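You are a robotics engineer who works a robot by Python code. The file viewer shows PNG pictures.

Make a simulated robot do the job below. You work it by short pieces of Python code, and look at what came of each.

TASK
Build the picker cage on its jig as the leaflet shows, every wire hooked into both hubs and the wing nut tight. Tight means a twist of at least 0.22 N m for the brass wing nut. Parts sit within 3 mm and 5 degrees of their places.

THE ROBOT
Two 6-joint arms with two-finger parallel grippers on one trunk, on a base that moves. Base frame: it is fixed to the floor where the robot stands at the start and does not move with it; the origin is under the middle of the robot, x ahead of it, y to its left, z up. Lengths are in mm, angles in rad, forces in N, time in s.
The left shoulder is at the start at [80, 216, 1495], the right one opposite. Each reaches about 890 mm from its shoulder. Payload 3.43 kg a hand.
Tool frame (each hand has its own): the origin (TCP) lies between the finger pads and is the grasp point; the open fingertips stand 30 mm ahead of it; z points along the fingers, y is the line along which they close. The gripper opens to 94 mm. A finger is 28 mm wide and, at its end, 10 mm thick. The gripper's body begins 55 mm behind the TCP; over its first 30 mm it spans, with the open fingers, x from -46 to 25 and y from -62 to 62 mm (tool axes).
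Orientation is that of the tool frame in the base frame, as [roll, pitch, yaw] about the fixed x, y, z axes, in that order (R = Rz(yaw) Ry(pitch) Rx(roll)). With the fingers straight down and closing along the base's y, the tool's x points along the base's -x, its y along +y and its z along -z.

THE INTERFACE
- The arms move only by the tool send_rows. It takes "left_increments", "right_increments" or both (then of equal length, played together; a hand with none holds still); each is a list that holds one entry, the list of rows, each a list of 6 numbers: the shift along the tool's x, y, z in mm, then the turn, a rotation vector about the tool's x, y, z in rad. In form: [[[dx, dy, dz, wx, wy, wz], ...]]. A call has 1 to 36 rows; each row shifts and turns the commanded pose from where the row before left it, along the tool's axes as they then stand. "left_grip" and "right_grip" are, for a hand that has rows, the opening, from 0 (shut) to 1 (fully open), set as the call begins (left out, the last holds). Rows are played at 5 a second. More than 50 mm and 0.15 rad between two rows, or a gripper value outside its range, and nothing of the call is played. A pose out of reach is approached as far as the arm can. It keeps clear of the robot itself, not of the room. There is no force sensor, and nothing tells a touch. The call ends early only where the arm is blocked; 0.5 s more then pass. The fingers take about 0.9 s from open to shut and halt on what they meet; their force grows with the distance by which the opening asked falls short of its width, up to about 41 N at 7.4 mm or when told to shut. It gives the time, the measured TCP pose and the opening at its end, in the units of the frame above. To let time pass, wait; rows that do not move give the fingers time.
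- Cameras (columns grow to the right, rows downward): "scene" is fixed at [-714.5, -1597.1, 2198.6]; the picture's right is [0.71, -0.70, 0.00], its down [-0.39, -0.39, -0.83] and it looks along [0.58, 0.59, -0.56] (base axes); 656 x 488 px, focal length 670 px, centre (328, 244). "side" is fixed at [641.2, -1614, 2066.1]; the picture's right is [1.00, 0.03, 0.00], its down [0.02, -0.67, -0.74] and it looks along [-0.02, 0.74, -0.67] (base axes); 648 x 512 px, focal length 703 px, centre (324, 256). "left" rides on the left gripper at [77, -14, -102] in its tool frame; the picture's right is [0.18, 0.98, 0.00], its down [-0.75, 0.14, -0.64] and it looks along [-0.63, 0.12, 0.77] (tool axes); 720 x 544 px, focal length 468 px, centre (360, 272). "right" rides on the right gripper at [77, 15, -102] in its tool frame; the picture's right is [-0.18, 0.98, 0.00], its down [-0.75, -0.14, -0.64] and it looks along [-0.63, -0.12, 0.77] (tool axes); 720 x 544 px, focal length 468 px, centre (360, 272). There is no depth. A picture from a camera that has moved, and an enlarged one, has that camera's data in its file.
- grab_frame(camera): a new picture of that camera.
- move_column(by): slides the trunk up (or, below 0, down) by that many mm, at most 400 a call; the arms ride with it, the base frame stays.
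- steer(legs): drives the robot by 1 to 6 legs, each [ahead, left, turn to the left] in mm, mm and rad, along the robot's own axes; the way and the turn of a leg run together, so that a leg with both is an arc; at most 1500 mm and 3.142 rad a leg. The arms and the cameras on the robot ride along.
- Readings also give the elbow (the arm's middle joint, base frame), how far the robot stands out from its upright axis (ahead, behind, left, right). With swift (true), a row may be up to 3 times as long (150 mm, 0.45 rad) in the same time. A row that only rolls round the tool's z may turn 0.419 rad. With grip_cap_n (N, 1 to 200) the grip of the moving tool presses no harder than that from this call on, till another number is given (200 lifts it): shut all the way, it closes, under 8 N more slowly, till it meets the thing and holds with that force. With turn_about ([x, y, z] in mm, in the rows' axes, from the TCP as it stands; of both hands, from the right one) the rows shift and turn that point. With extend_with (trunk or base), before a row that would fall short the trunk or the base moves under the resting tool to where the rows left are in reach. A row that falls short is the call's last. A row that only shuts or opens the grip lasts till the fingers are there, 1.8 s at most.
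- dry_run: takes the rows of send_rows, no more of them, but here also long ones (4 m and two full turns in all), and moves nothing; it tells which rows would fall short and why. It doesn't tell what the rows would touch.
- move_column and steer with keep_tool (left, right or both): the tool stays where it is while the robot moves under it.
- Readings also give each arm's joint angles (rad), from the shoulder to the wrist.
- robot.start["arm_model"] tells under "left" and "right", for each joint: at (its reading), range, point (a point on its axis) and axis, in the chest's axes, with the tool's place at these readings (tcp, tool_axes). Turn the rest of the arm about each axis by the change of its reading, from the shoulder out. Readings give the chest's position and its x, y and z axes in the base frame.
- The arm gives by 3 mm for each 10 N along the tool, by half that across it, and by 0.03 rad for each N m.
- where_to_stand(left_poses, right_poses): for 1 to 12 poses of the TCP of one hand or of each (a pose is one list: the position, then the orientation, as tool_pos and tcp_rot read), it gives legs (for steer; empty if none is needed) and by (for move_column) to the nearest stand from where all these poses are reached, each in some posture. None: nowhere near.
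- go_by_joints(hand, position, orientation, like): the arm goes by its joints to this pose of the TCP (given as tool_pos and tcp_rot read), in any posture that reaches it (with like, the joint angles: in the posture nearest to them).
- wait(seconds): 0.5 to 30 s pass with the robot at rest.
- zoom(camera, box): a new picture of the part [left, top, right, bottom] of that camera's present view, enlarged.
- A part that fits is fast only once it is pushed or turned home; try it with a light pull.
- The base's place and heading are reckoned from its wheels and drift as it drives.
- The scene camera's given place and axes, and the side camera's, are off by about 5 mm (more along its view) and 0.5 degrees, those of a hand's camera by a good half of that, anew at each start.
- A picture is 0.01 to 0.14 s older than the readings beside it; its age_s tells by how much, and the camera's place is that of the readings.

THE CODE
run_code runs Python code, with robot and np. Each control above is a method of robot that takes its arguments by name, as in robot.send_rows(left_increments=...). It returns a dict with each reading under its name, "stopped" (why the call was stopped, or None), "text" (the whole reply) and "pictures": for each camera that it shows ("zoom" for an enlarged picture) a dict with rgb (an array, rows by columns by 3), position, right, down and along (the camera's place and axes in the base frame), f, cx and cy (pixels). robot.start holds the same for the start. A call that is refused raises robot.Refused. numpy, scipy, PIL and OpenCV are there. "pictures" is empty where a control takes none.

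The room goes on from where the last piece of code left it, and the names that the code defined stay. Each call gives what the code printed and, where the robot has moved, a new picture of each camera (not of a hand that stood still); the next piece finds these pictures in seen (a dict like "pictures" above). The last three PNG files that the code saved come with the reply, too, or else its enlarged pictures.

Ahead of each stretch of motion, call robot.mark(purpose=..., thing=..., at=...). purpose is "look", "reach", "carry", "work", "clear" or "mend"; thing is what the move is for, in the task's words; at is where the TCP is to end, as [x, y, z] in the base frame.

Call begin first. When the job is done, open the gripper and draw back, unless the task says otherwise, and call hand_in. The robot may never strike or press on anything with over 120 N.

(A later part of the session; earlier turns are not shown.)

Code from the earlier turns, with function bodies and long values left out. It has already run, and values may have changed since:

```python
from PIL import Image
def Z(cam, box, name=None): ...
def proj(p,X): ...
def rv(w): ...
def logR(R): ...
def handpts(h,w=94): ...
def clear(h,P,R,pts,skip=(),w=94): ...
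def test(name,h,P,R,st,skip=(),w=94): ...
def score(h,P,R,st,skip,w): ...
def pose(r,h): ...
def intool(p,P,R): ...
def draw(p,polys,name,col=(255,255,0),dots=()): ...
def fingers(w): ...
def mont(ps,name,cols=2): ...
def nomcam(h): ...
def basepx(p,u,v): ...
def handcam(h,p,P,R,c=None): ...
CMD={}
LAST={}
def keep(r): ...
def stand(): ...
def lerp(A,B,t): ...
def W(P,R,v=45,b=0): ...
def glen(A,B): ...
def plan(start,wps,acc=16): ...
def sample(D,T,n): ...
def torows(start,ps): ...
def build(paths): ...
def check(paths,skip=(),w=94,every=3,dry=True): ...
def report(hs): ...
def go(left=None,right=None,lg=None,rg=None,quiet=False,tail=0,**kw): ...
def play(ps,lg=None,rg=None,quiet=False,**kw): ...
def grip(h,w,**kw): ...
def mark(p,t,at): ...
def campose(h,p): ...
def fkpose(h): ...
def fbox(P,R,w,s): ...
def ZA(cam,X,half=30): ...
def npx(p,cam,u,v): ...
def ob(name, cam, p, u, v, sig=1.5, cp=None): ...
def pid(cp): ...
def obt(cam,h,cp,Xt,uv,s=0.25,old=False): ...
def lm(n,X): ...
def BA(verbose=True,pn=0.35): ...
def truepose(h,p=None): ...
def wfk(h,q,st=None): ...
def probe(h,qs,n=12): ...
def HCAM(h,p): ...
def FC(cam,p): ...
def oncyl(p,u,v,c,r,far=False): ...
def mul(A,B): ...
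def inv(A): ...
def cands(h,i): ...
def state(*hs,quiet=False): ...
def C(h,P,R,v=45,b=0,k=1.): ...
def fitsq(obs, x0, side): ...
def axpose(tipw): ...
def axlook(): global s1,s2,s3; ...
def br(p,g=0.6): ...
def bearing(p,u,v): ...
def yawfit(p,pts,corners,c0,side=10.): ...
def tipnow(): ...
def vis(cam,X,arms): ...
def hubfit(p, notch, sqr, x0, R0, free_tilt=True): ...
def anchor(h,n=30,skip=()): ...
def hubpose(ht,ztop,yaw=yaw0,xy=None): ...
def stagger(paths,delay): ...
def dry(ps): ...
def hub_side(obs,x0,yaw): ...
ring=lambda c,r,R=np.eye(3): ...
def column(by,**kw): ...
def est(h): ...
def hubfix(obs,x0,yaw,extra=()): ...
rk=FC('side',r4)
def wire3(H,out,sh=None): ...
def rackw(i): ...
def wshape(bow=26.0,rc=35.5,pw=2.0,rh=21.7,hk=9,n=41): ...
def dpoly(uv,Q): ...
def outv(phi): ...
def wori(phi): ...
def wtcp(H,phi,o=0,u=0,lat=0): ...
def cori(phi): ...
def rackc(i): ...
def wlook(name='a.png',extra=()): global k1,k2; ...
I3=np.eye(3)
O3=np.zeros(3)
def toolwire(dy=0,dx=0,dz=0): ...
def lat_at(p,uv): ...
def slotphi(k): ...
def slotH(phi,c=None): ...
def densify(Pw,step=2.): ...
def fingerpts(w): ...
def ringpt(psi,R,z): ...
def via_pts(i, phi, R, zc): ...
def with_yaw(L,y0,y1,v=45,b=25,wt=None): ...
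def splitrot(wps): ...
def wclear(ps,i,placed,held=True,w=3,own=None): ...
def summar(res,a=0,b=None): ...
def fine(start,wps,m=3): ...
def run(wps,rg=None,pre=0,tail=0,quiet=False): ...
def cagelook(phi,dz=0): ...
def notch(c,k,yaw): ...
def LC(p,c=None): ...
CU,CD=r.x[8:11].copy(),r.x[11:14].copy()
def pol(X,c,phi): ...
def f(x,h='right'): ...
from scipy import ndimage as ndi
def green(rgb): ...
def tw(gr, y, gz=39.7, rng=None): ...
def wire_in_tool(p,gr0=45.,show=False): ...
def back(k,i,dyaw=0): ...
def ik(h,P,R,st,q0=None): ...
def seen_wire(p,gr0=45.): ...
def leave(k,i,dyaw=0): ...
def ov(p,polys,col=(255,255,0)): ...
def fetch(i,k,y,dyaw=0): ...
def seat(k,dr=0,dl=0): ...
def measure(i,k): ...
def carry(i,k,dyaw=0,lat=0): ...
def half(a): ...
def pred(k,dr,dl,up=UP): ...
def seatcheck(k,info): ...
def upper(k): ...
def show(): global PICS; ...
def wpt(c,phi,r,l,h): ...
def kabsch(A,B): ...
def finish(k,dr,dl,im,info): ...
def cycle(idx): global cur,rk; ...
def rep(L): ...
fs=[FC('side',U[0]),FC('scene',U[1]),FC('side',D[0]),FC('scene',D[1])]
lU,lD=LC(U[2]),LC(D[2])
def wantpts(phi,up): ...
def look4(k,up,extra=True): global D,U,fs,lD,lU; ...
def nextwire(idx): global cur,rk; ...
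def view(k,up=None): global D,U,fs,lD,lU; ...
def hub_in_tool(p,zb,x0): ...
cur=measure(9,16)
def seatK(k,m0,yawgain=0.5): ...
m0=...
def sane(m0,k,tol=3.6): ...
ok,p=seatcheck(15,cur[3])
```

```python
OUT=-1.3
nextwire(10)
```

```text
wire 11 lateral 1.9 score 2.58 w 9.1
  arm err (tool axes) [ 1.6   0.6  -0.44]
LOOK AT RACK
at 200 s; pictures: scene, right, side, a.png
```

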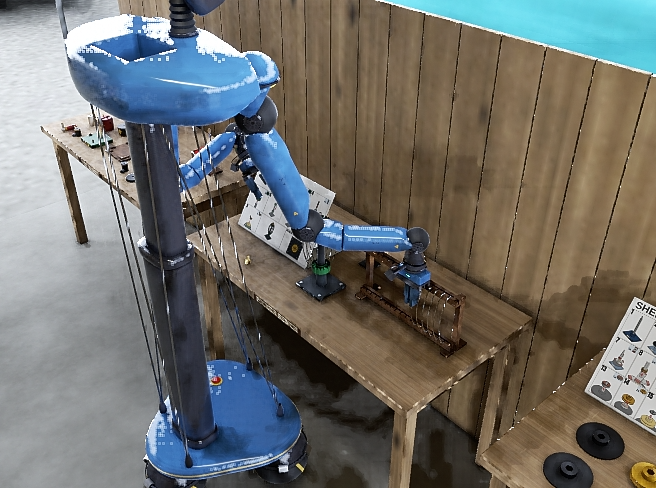

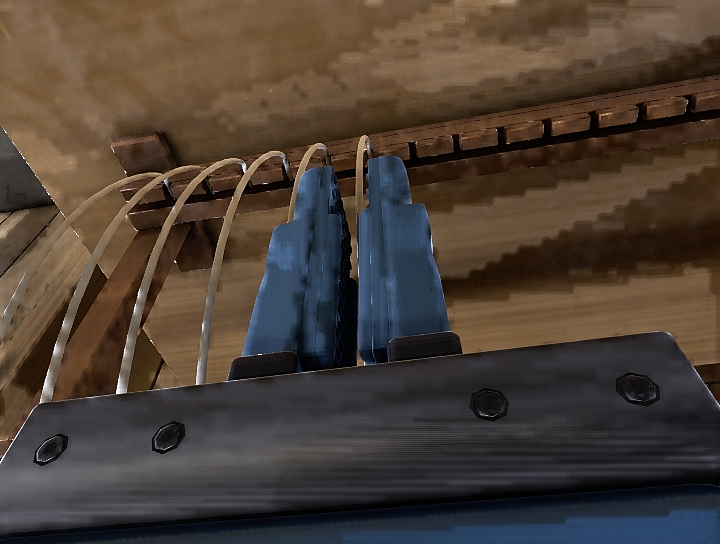

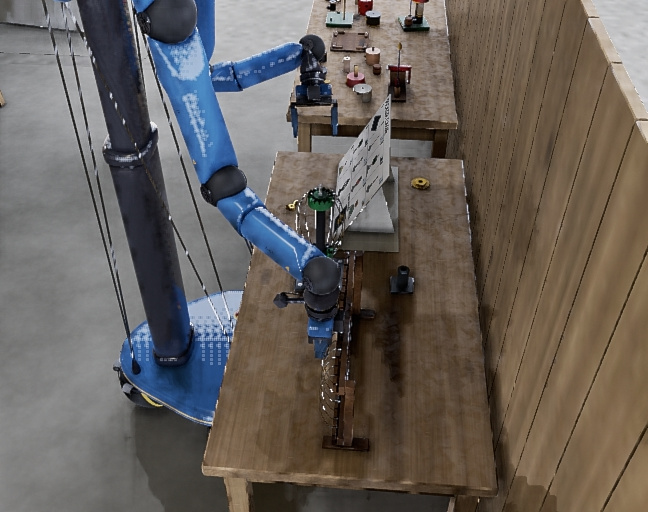

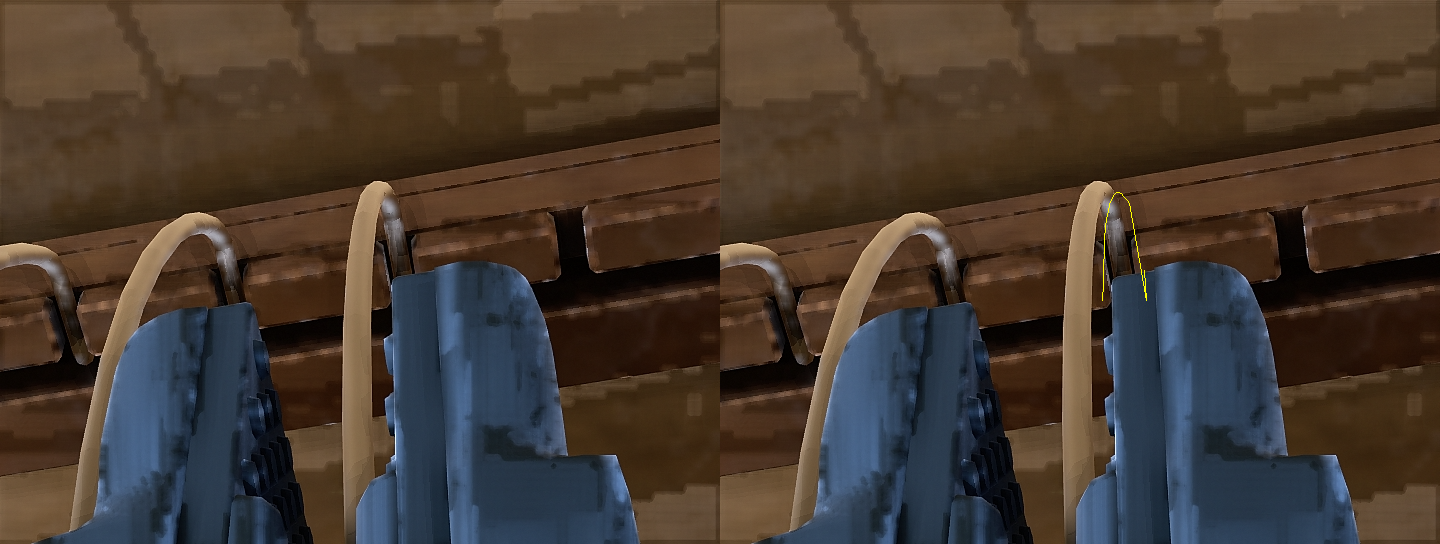

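```python
def seen_wire(p,gr0=43.):
    q=handcam('right',p,O3,I3);im=ndi.gaussian_filter(p['rgb'].astype(float),(0.9,0.9,0));ch=np.log(im+12);gy,gx=np.gradient(ch,axis=(0,1));L0=densify(tw(gr0,0)[22:-2],0.5);sc=[]
    ys=np.arange(-4,4.01,0.1);warm=(im[...,0]-im[...,2])/(im.sum(2)/3+20)
    for y in ys:
        L=L0+[0,y,0];uv=proj(q,L);rad=1.5*q['f']/((L-q['position'])@q['along']);ia=np.argmin(uv[:,1]);s=[]
        for sg in(1,-1):
            e=uv[:ia]+sg*rad[:ia,None]*[1,0];ok=(e[:,1]>uv[ia,1]+35)&(e[:,1]<460)&((e[:,0]<378)|(e[:,1]<265))
            ii=(e[ok,1]-.5).round().astype(int);jj=(e[ok,0]-.5).round().astype(int);s.append(np.sqrt(np.maximum(-sg*gx[ii,jj].mean(1),0)).sum()/(ok.sum()+8))
        sc.append(s[0]+s[1])
    i=int(np.argmax(sc));return float(ys[i]),float(sc[i]/np.median(sc))
y,s=seen_wire(rk[0]);print(y,s)
Image.fromarray(ov(handcam('right',rk[0],O3,I3),[tw(43,0)[25:]+[0,y,0]])).save('a.png')
assert abs(y)<=0.85
cur=fetch(11,14,y);view(14)
```

```text
-0.6999999999999971 4.175279805297596
wire 11 slot 14 w 6.0 hub [-63.16  -0.35] 0.93 wire 41.7 0.6 0.71 -> move out 0.34, tool y -0.95
at 206 s; pictures: scene, right, side, a.png, b.png, c.png
```

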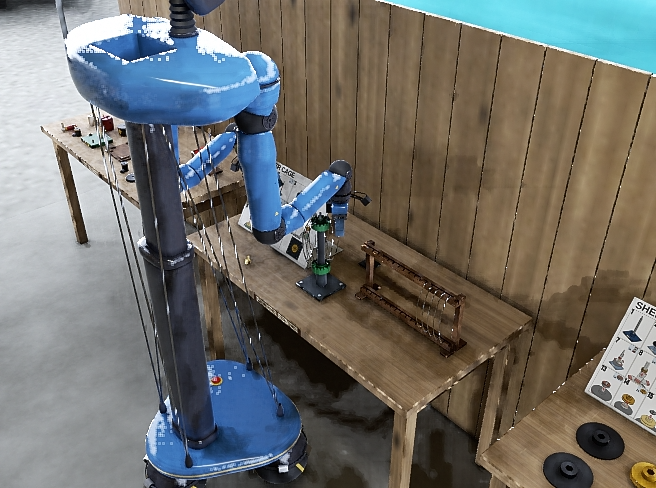

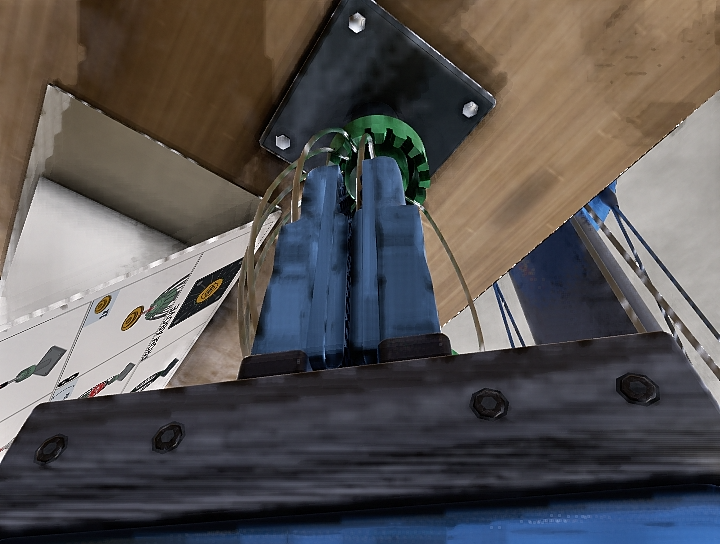

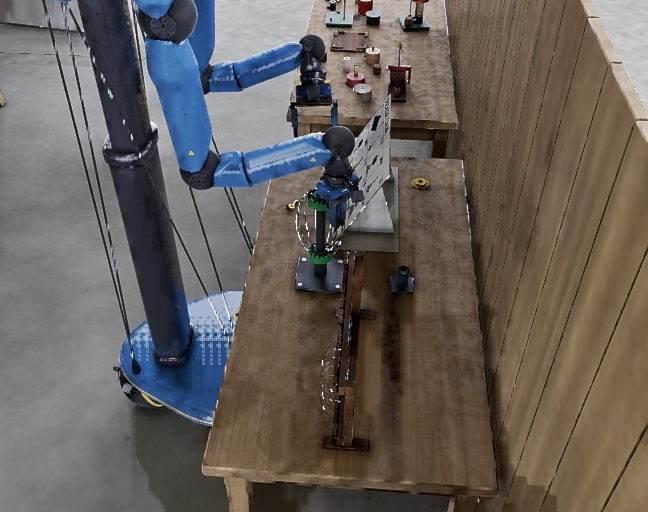

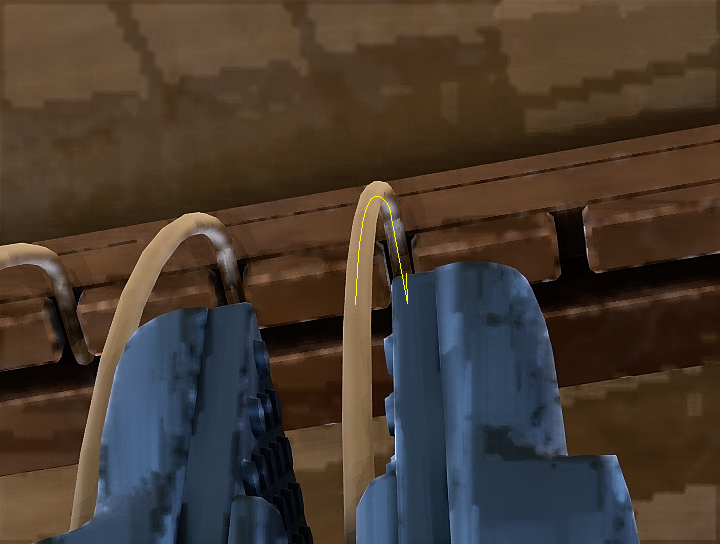

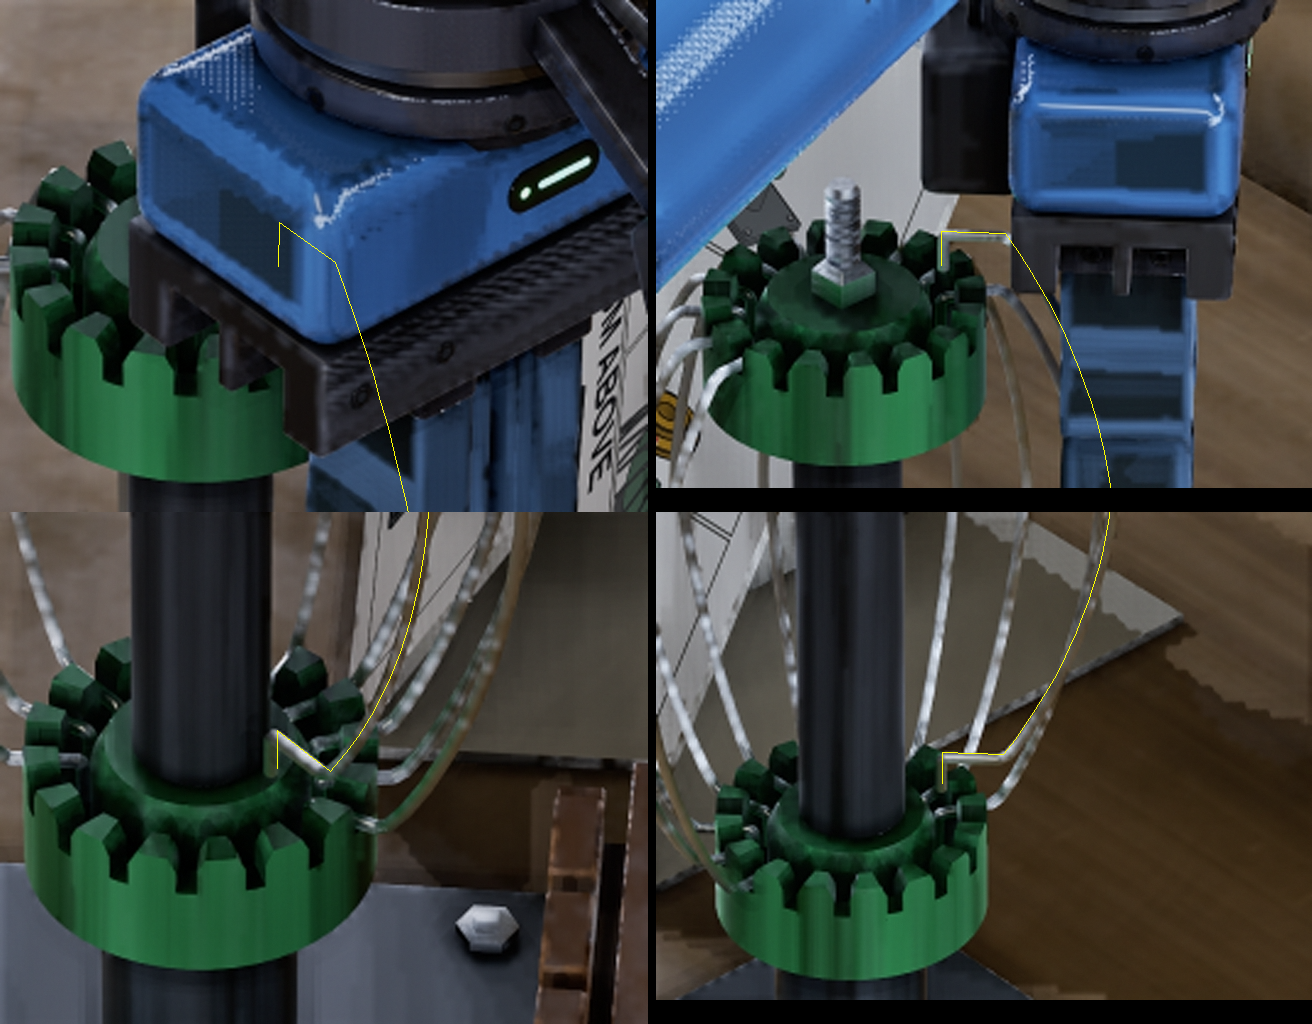

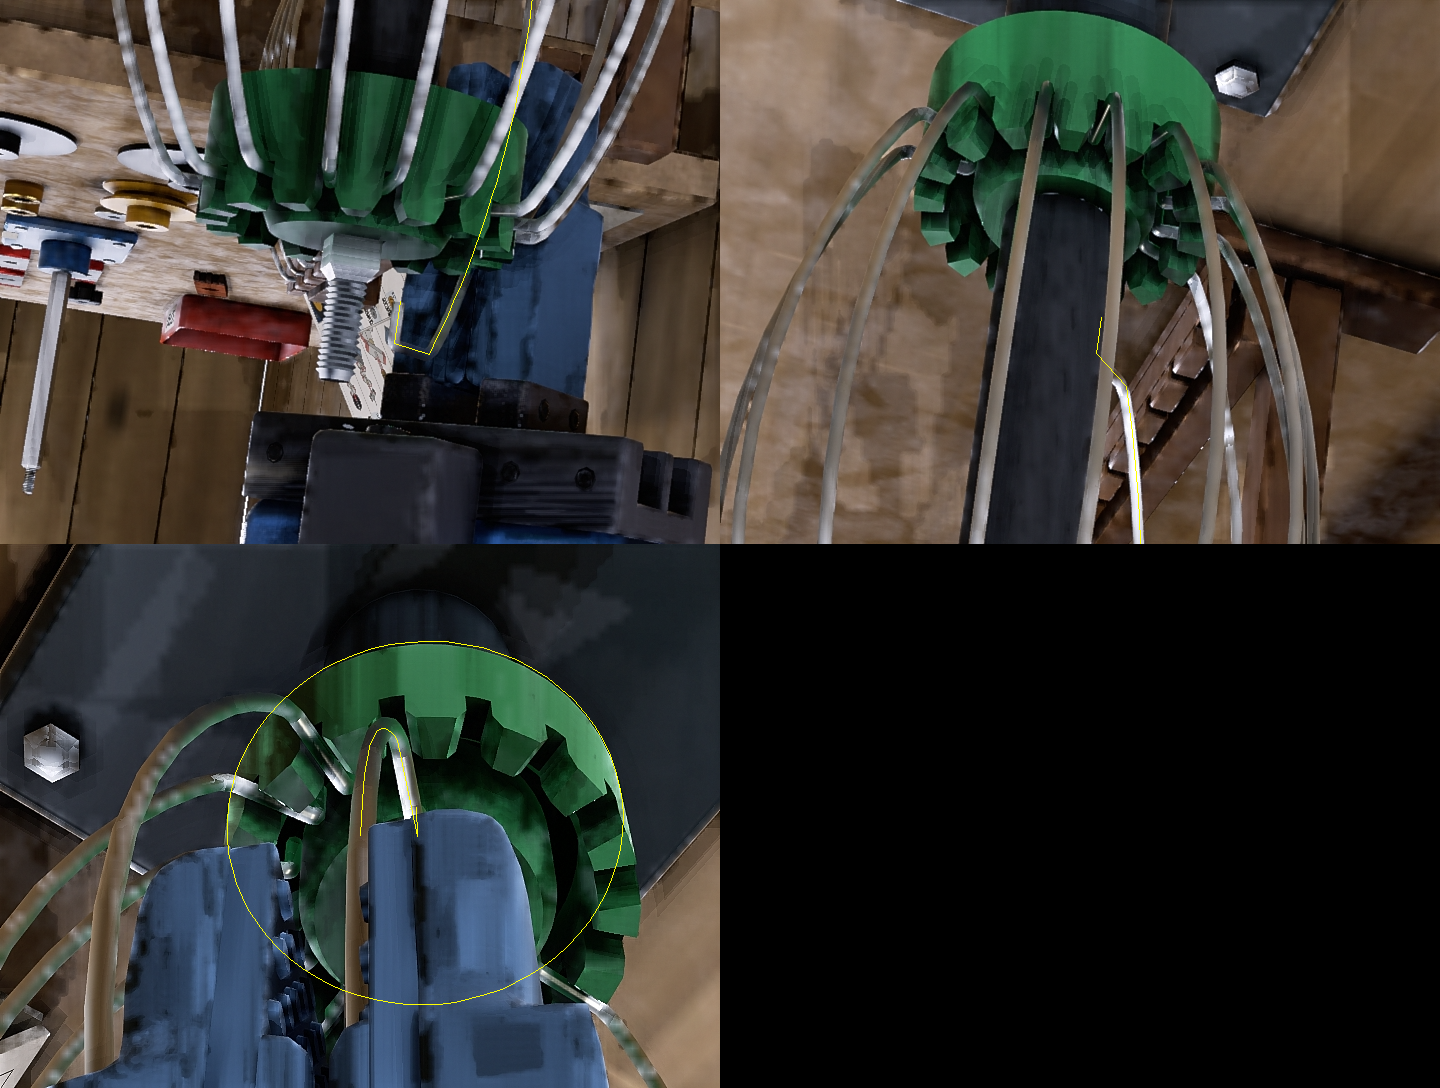

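```python
seat(14,0,-1.0);ok,p=seatcheck(14,cur[3]);print(ok)
def look2(k):
    phi=slotphi(k);U,D=cagelook(phi,0);f=[FC('scene',U[1]),FC('side',D[0]),FC('scene',D[1])];pw=pred(k,0,0,0)
    mont([ov(c,[pw]) for c in f]+[Z('right',[270,90,450,226])],'a.png',2)
look2(14)
```

```text
seated; dz 2.4
  check hub [-63.7   1.1] 0.93 wire 44.5 -1.5 rel 2.6 2.6
False
at 207 s; pictures: scene, right, side, a.png
```

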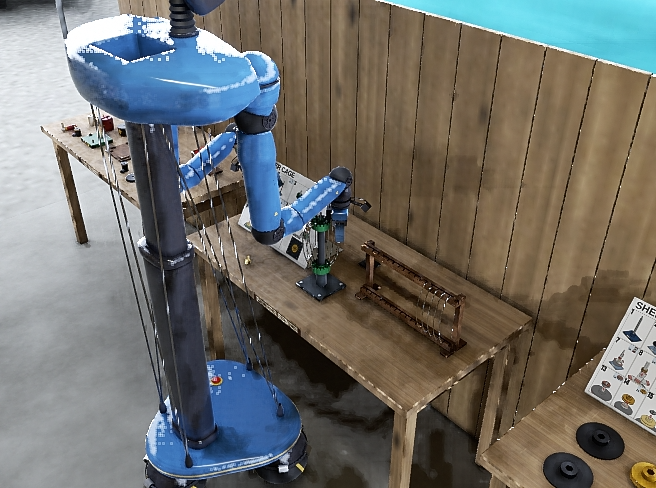

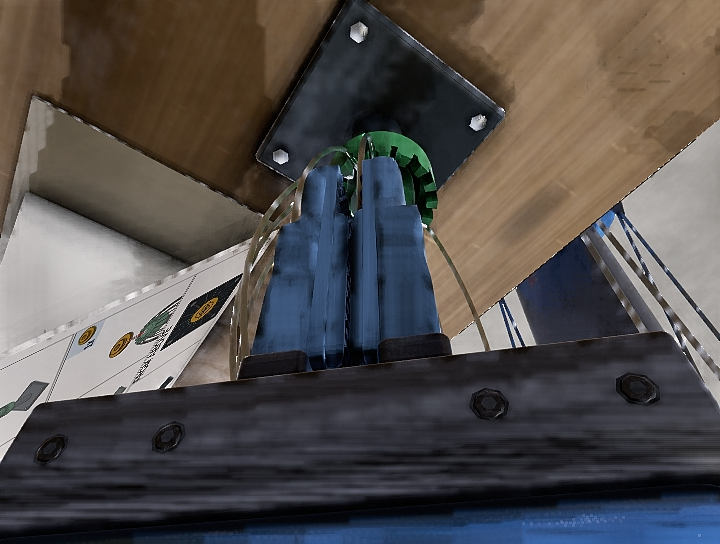

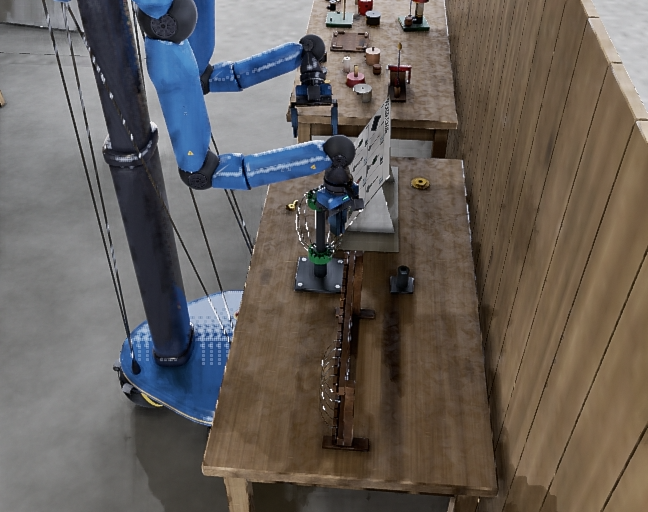

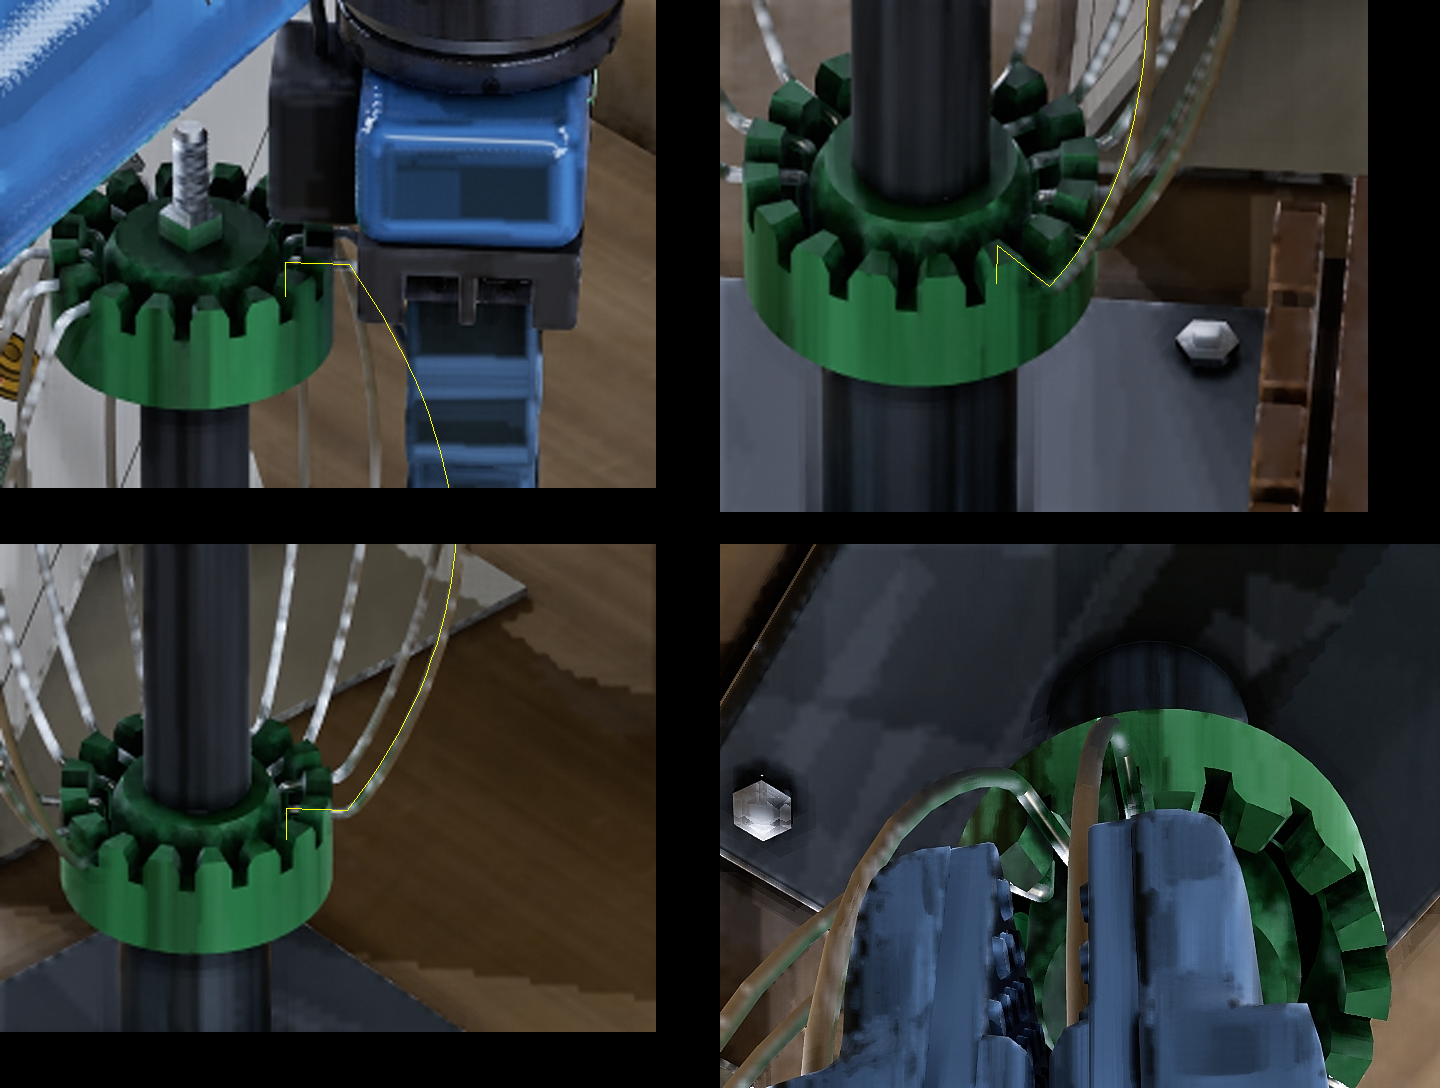

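```python
nextwire(11)
```

```text
wire 12 lateral -0.4 score 3.92 w 9.3
  arm err (tool axes) [ 1.08 -0.06 -1.02]
wire 12 slot 13 w 5.5 hub [-63.63  -0.8 ] 1.0 wire 42.9 0.45 0.67 -> move out 1.07, tool y -1.25
at 219 s; pictures: scene, right, side, b.png, c.png
```

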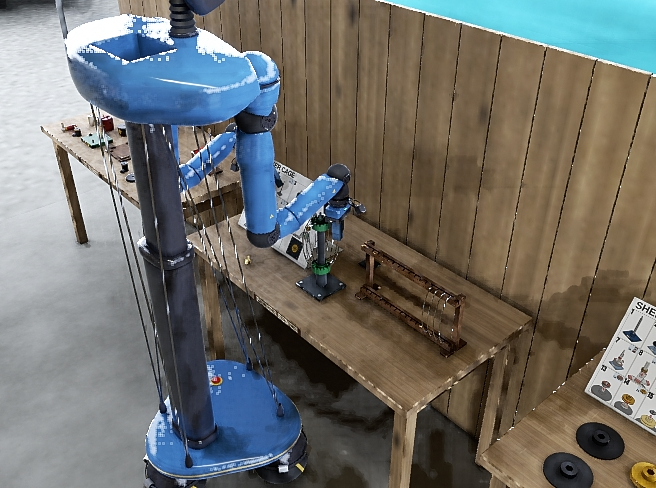

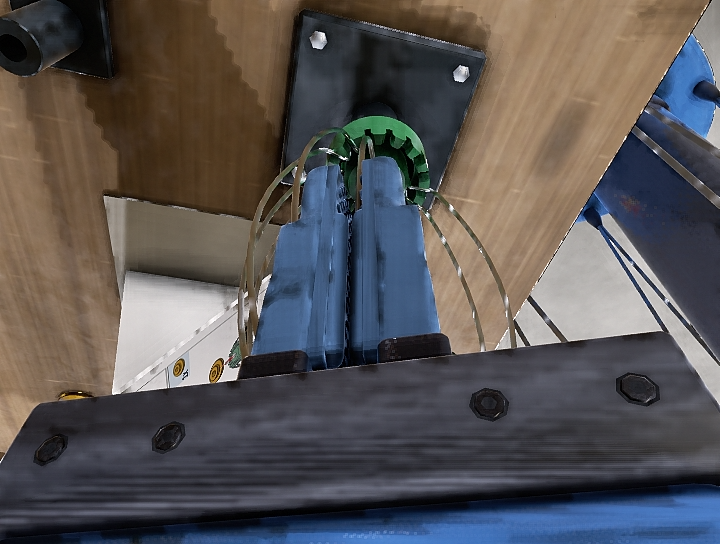

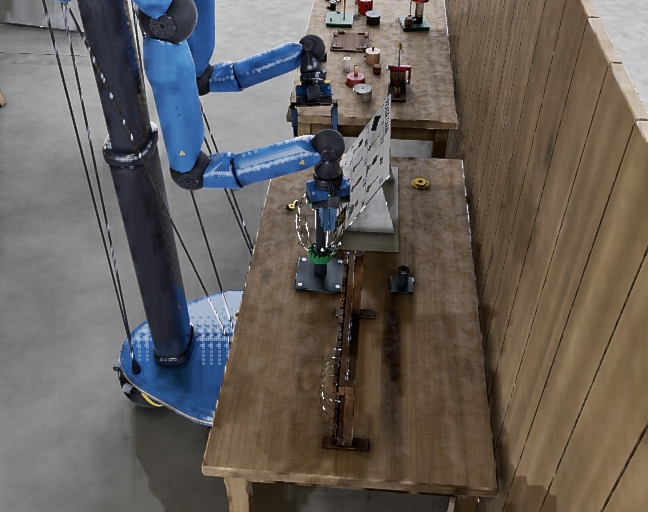

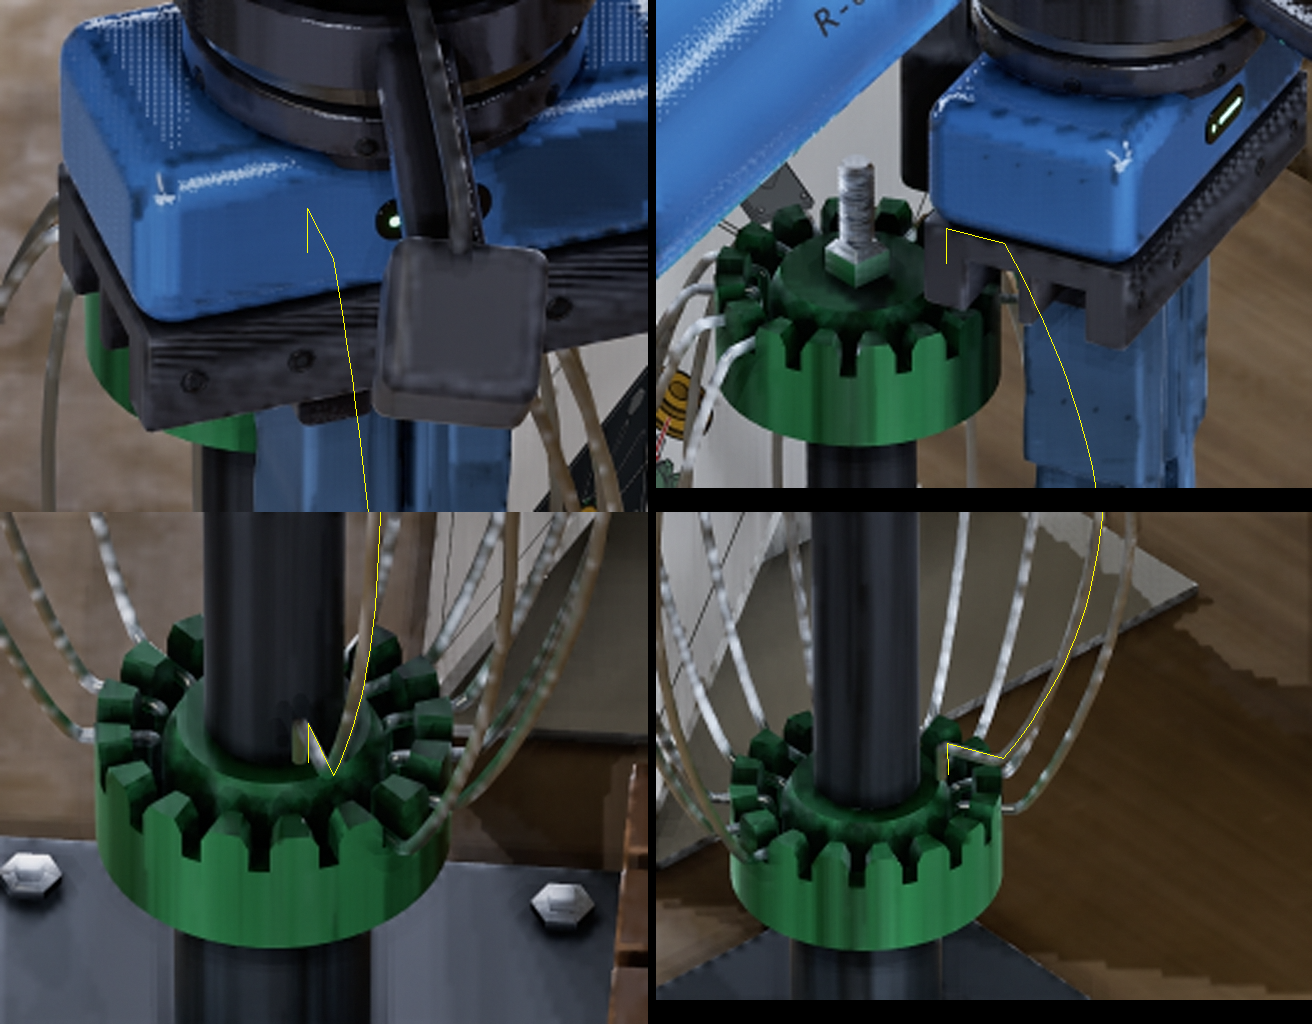

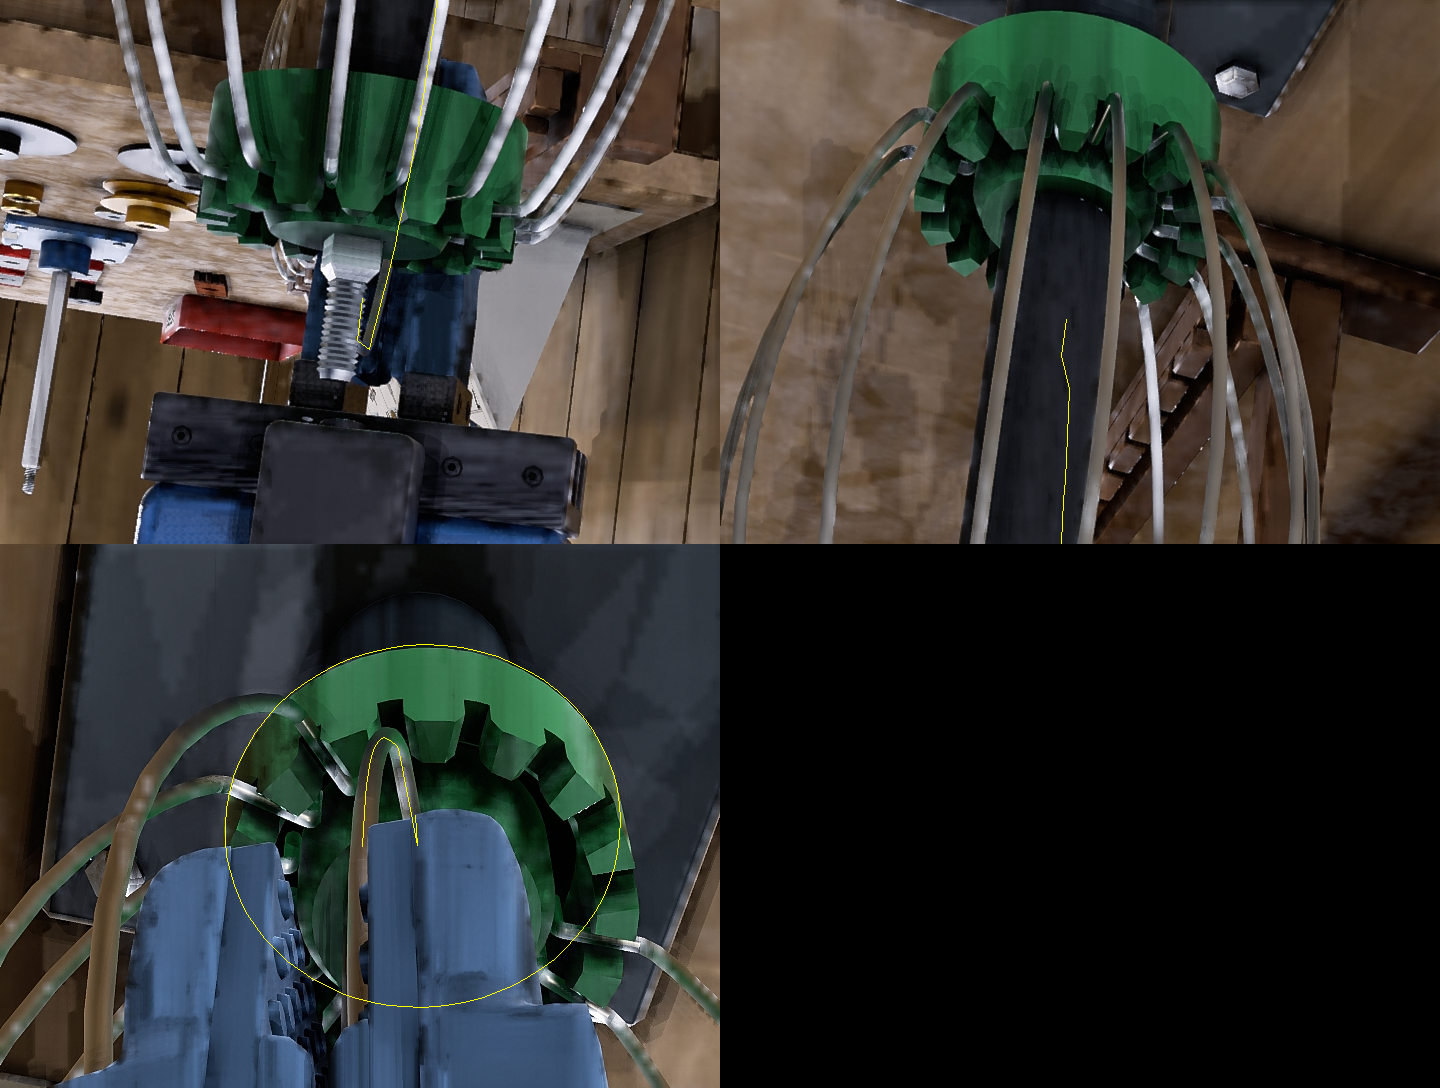

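```python
phi=slotphi(13);rep([('D hook corner',[(fs[2],299,213),(fs[3],286,237)],CD),('D outer',[(fs[2],326,263),(fs[3],343,252)],CD)])
seat(13,0.95,-1.35);ok,p=seatcheck(13,cur[3]);print(ok);look2(13)
```

```text
D hook corner [21.56 -1.56 23.84] [0.11, 0.11]
D outer [36.1  -1.34 24.11] [0.27, 0.27]
  seated; dz 2.0
  check hub [-65.    1.4] 0.94 wire 44.5 0.75 rel 1.3 0.6
True
at 220 s; pictures: scene, right, side, a.png
```

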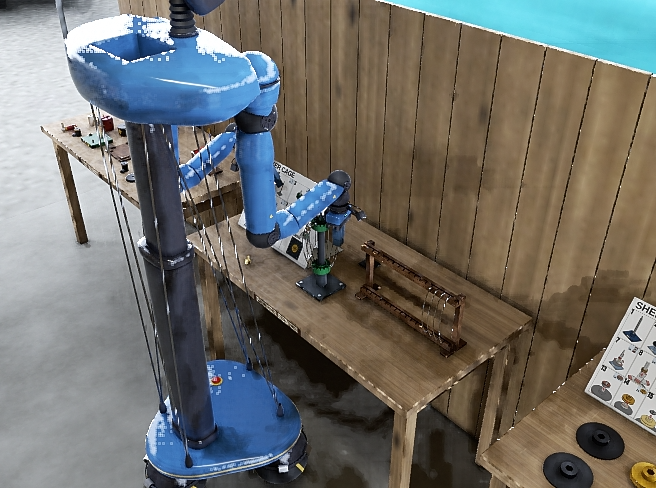

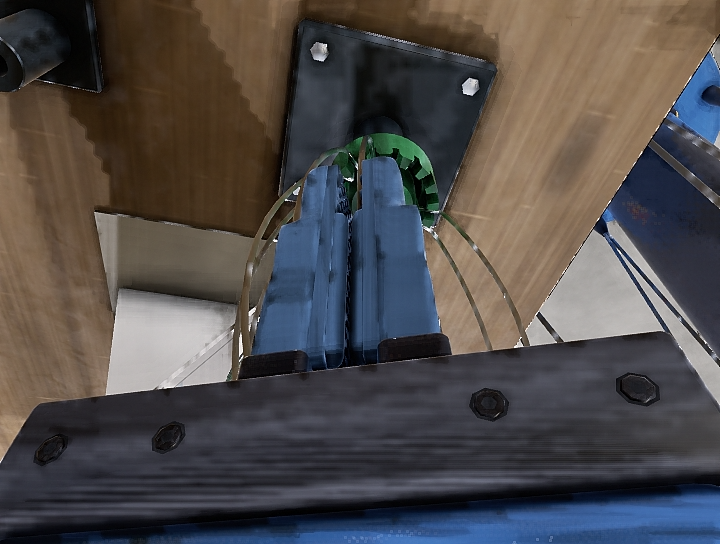

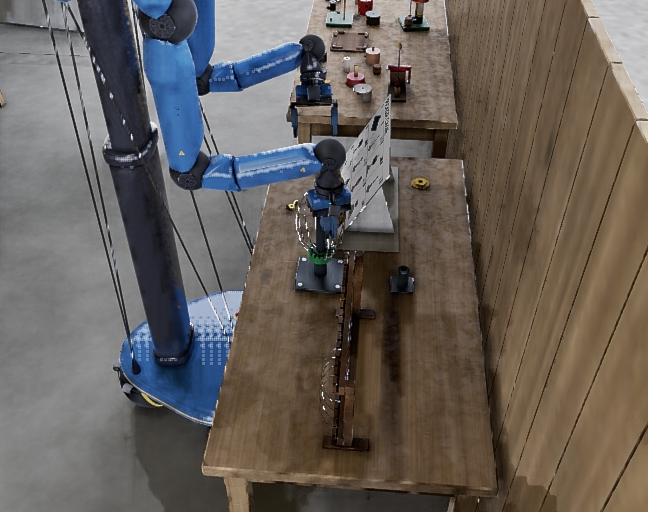

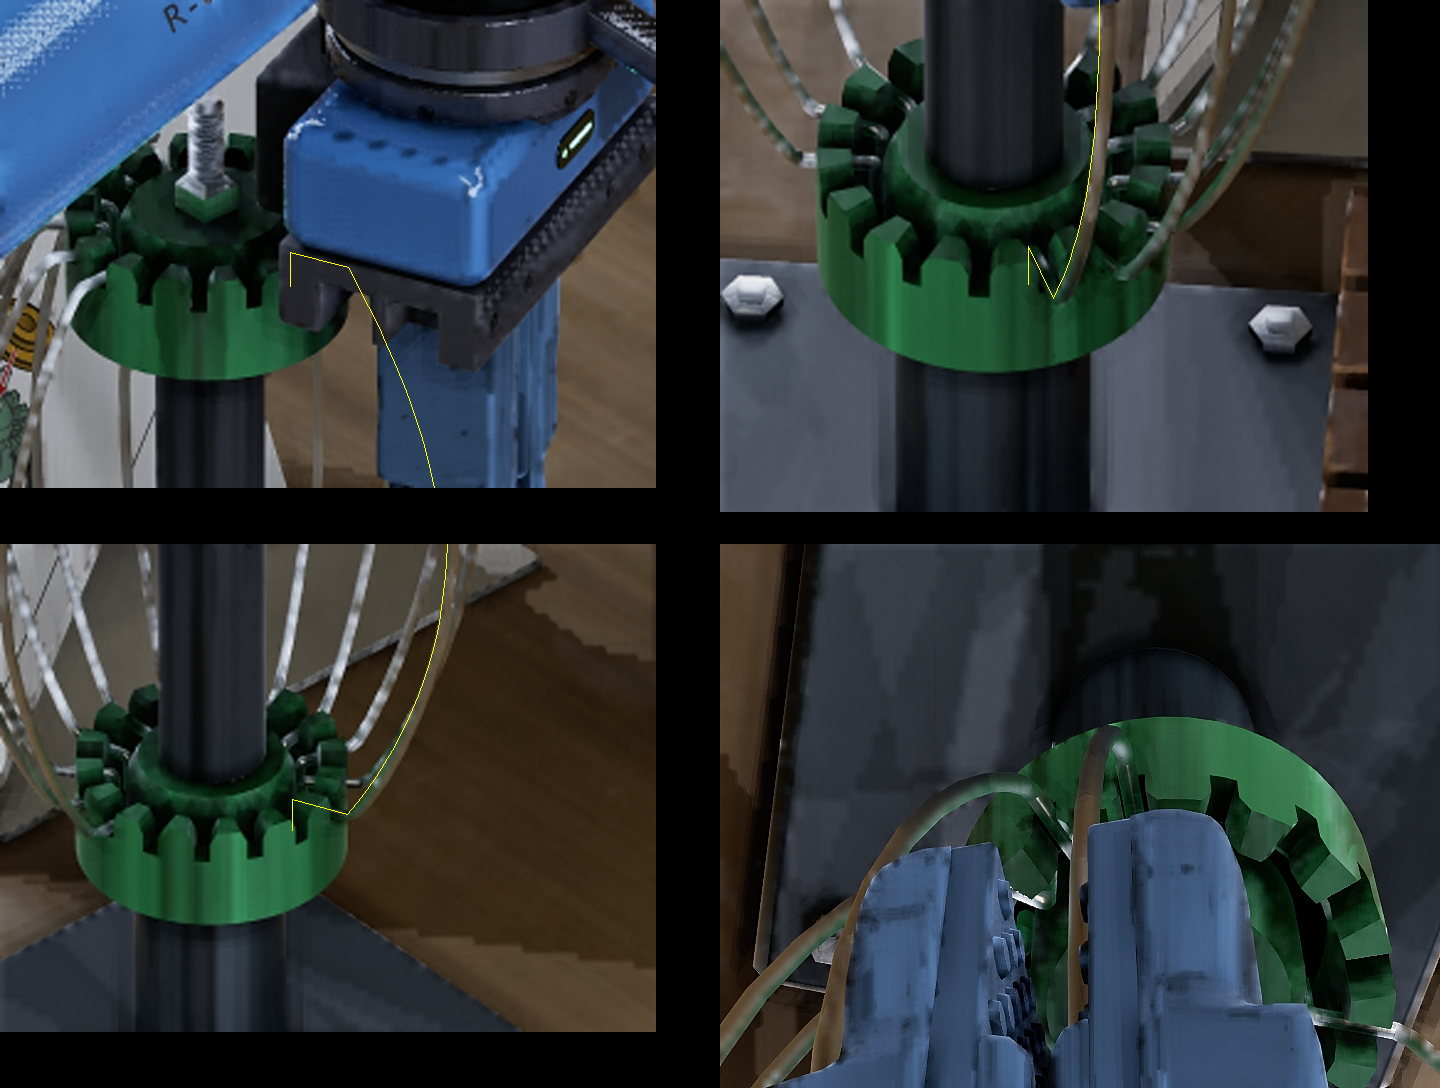

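```python
nextwire(12)
```

```text
wire 13 lateral 0.4 score 4.78 w 9.0
  arm err (tool axes) [ 0.36 -0.23 -0.48]
wire 13 slot 12 w 5.9 hub [-64.24   0.82] 0.97 wire 41.5 0.15 0.69 -> move out -0.94, tool y 0.67
at 231 s; pictures: scene, right, side, b.png, c.png
```

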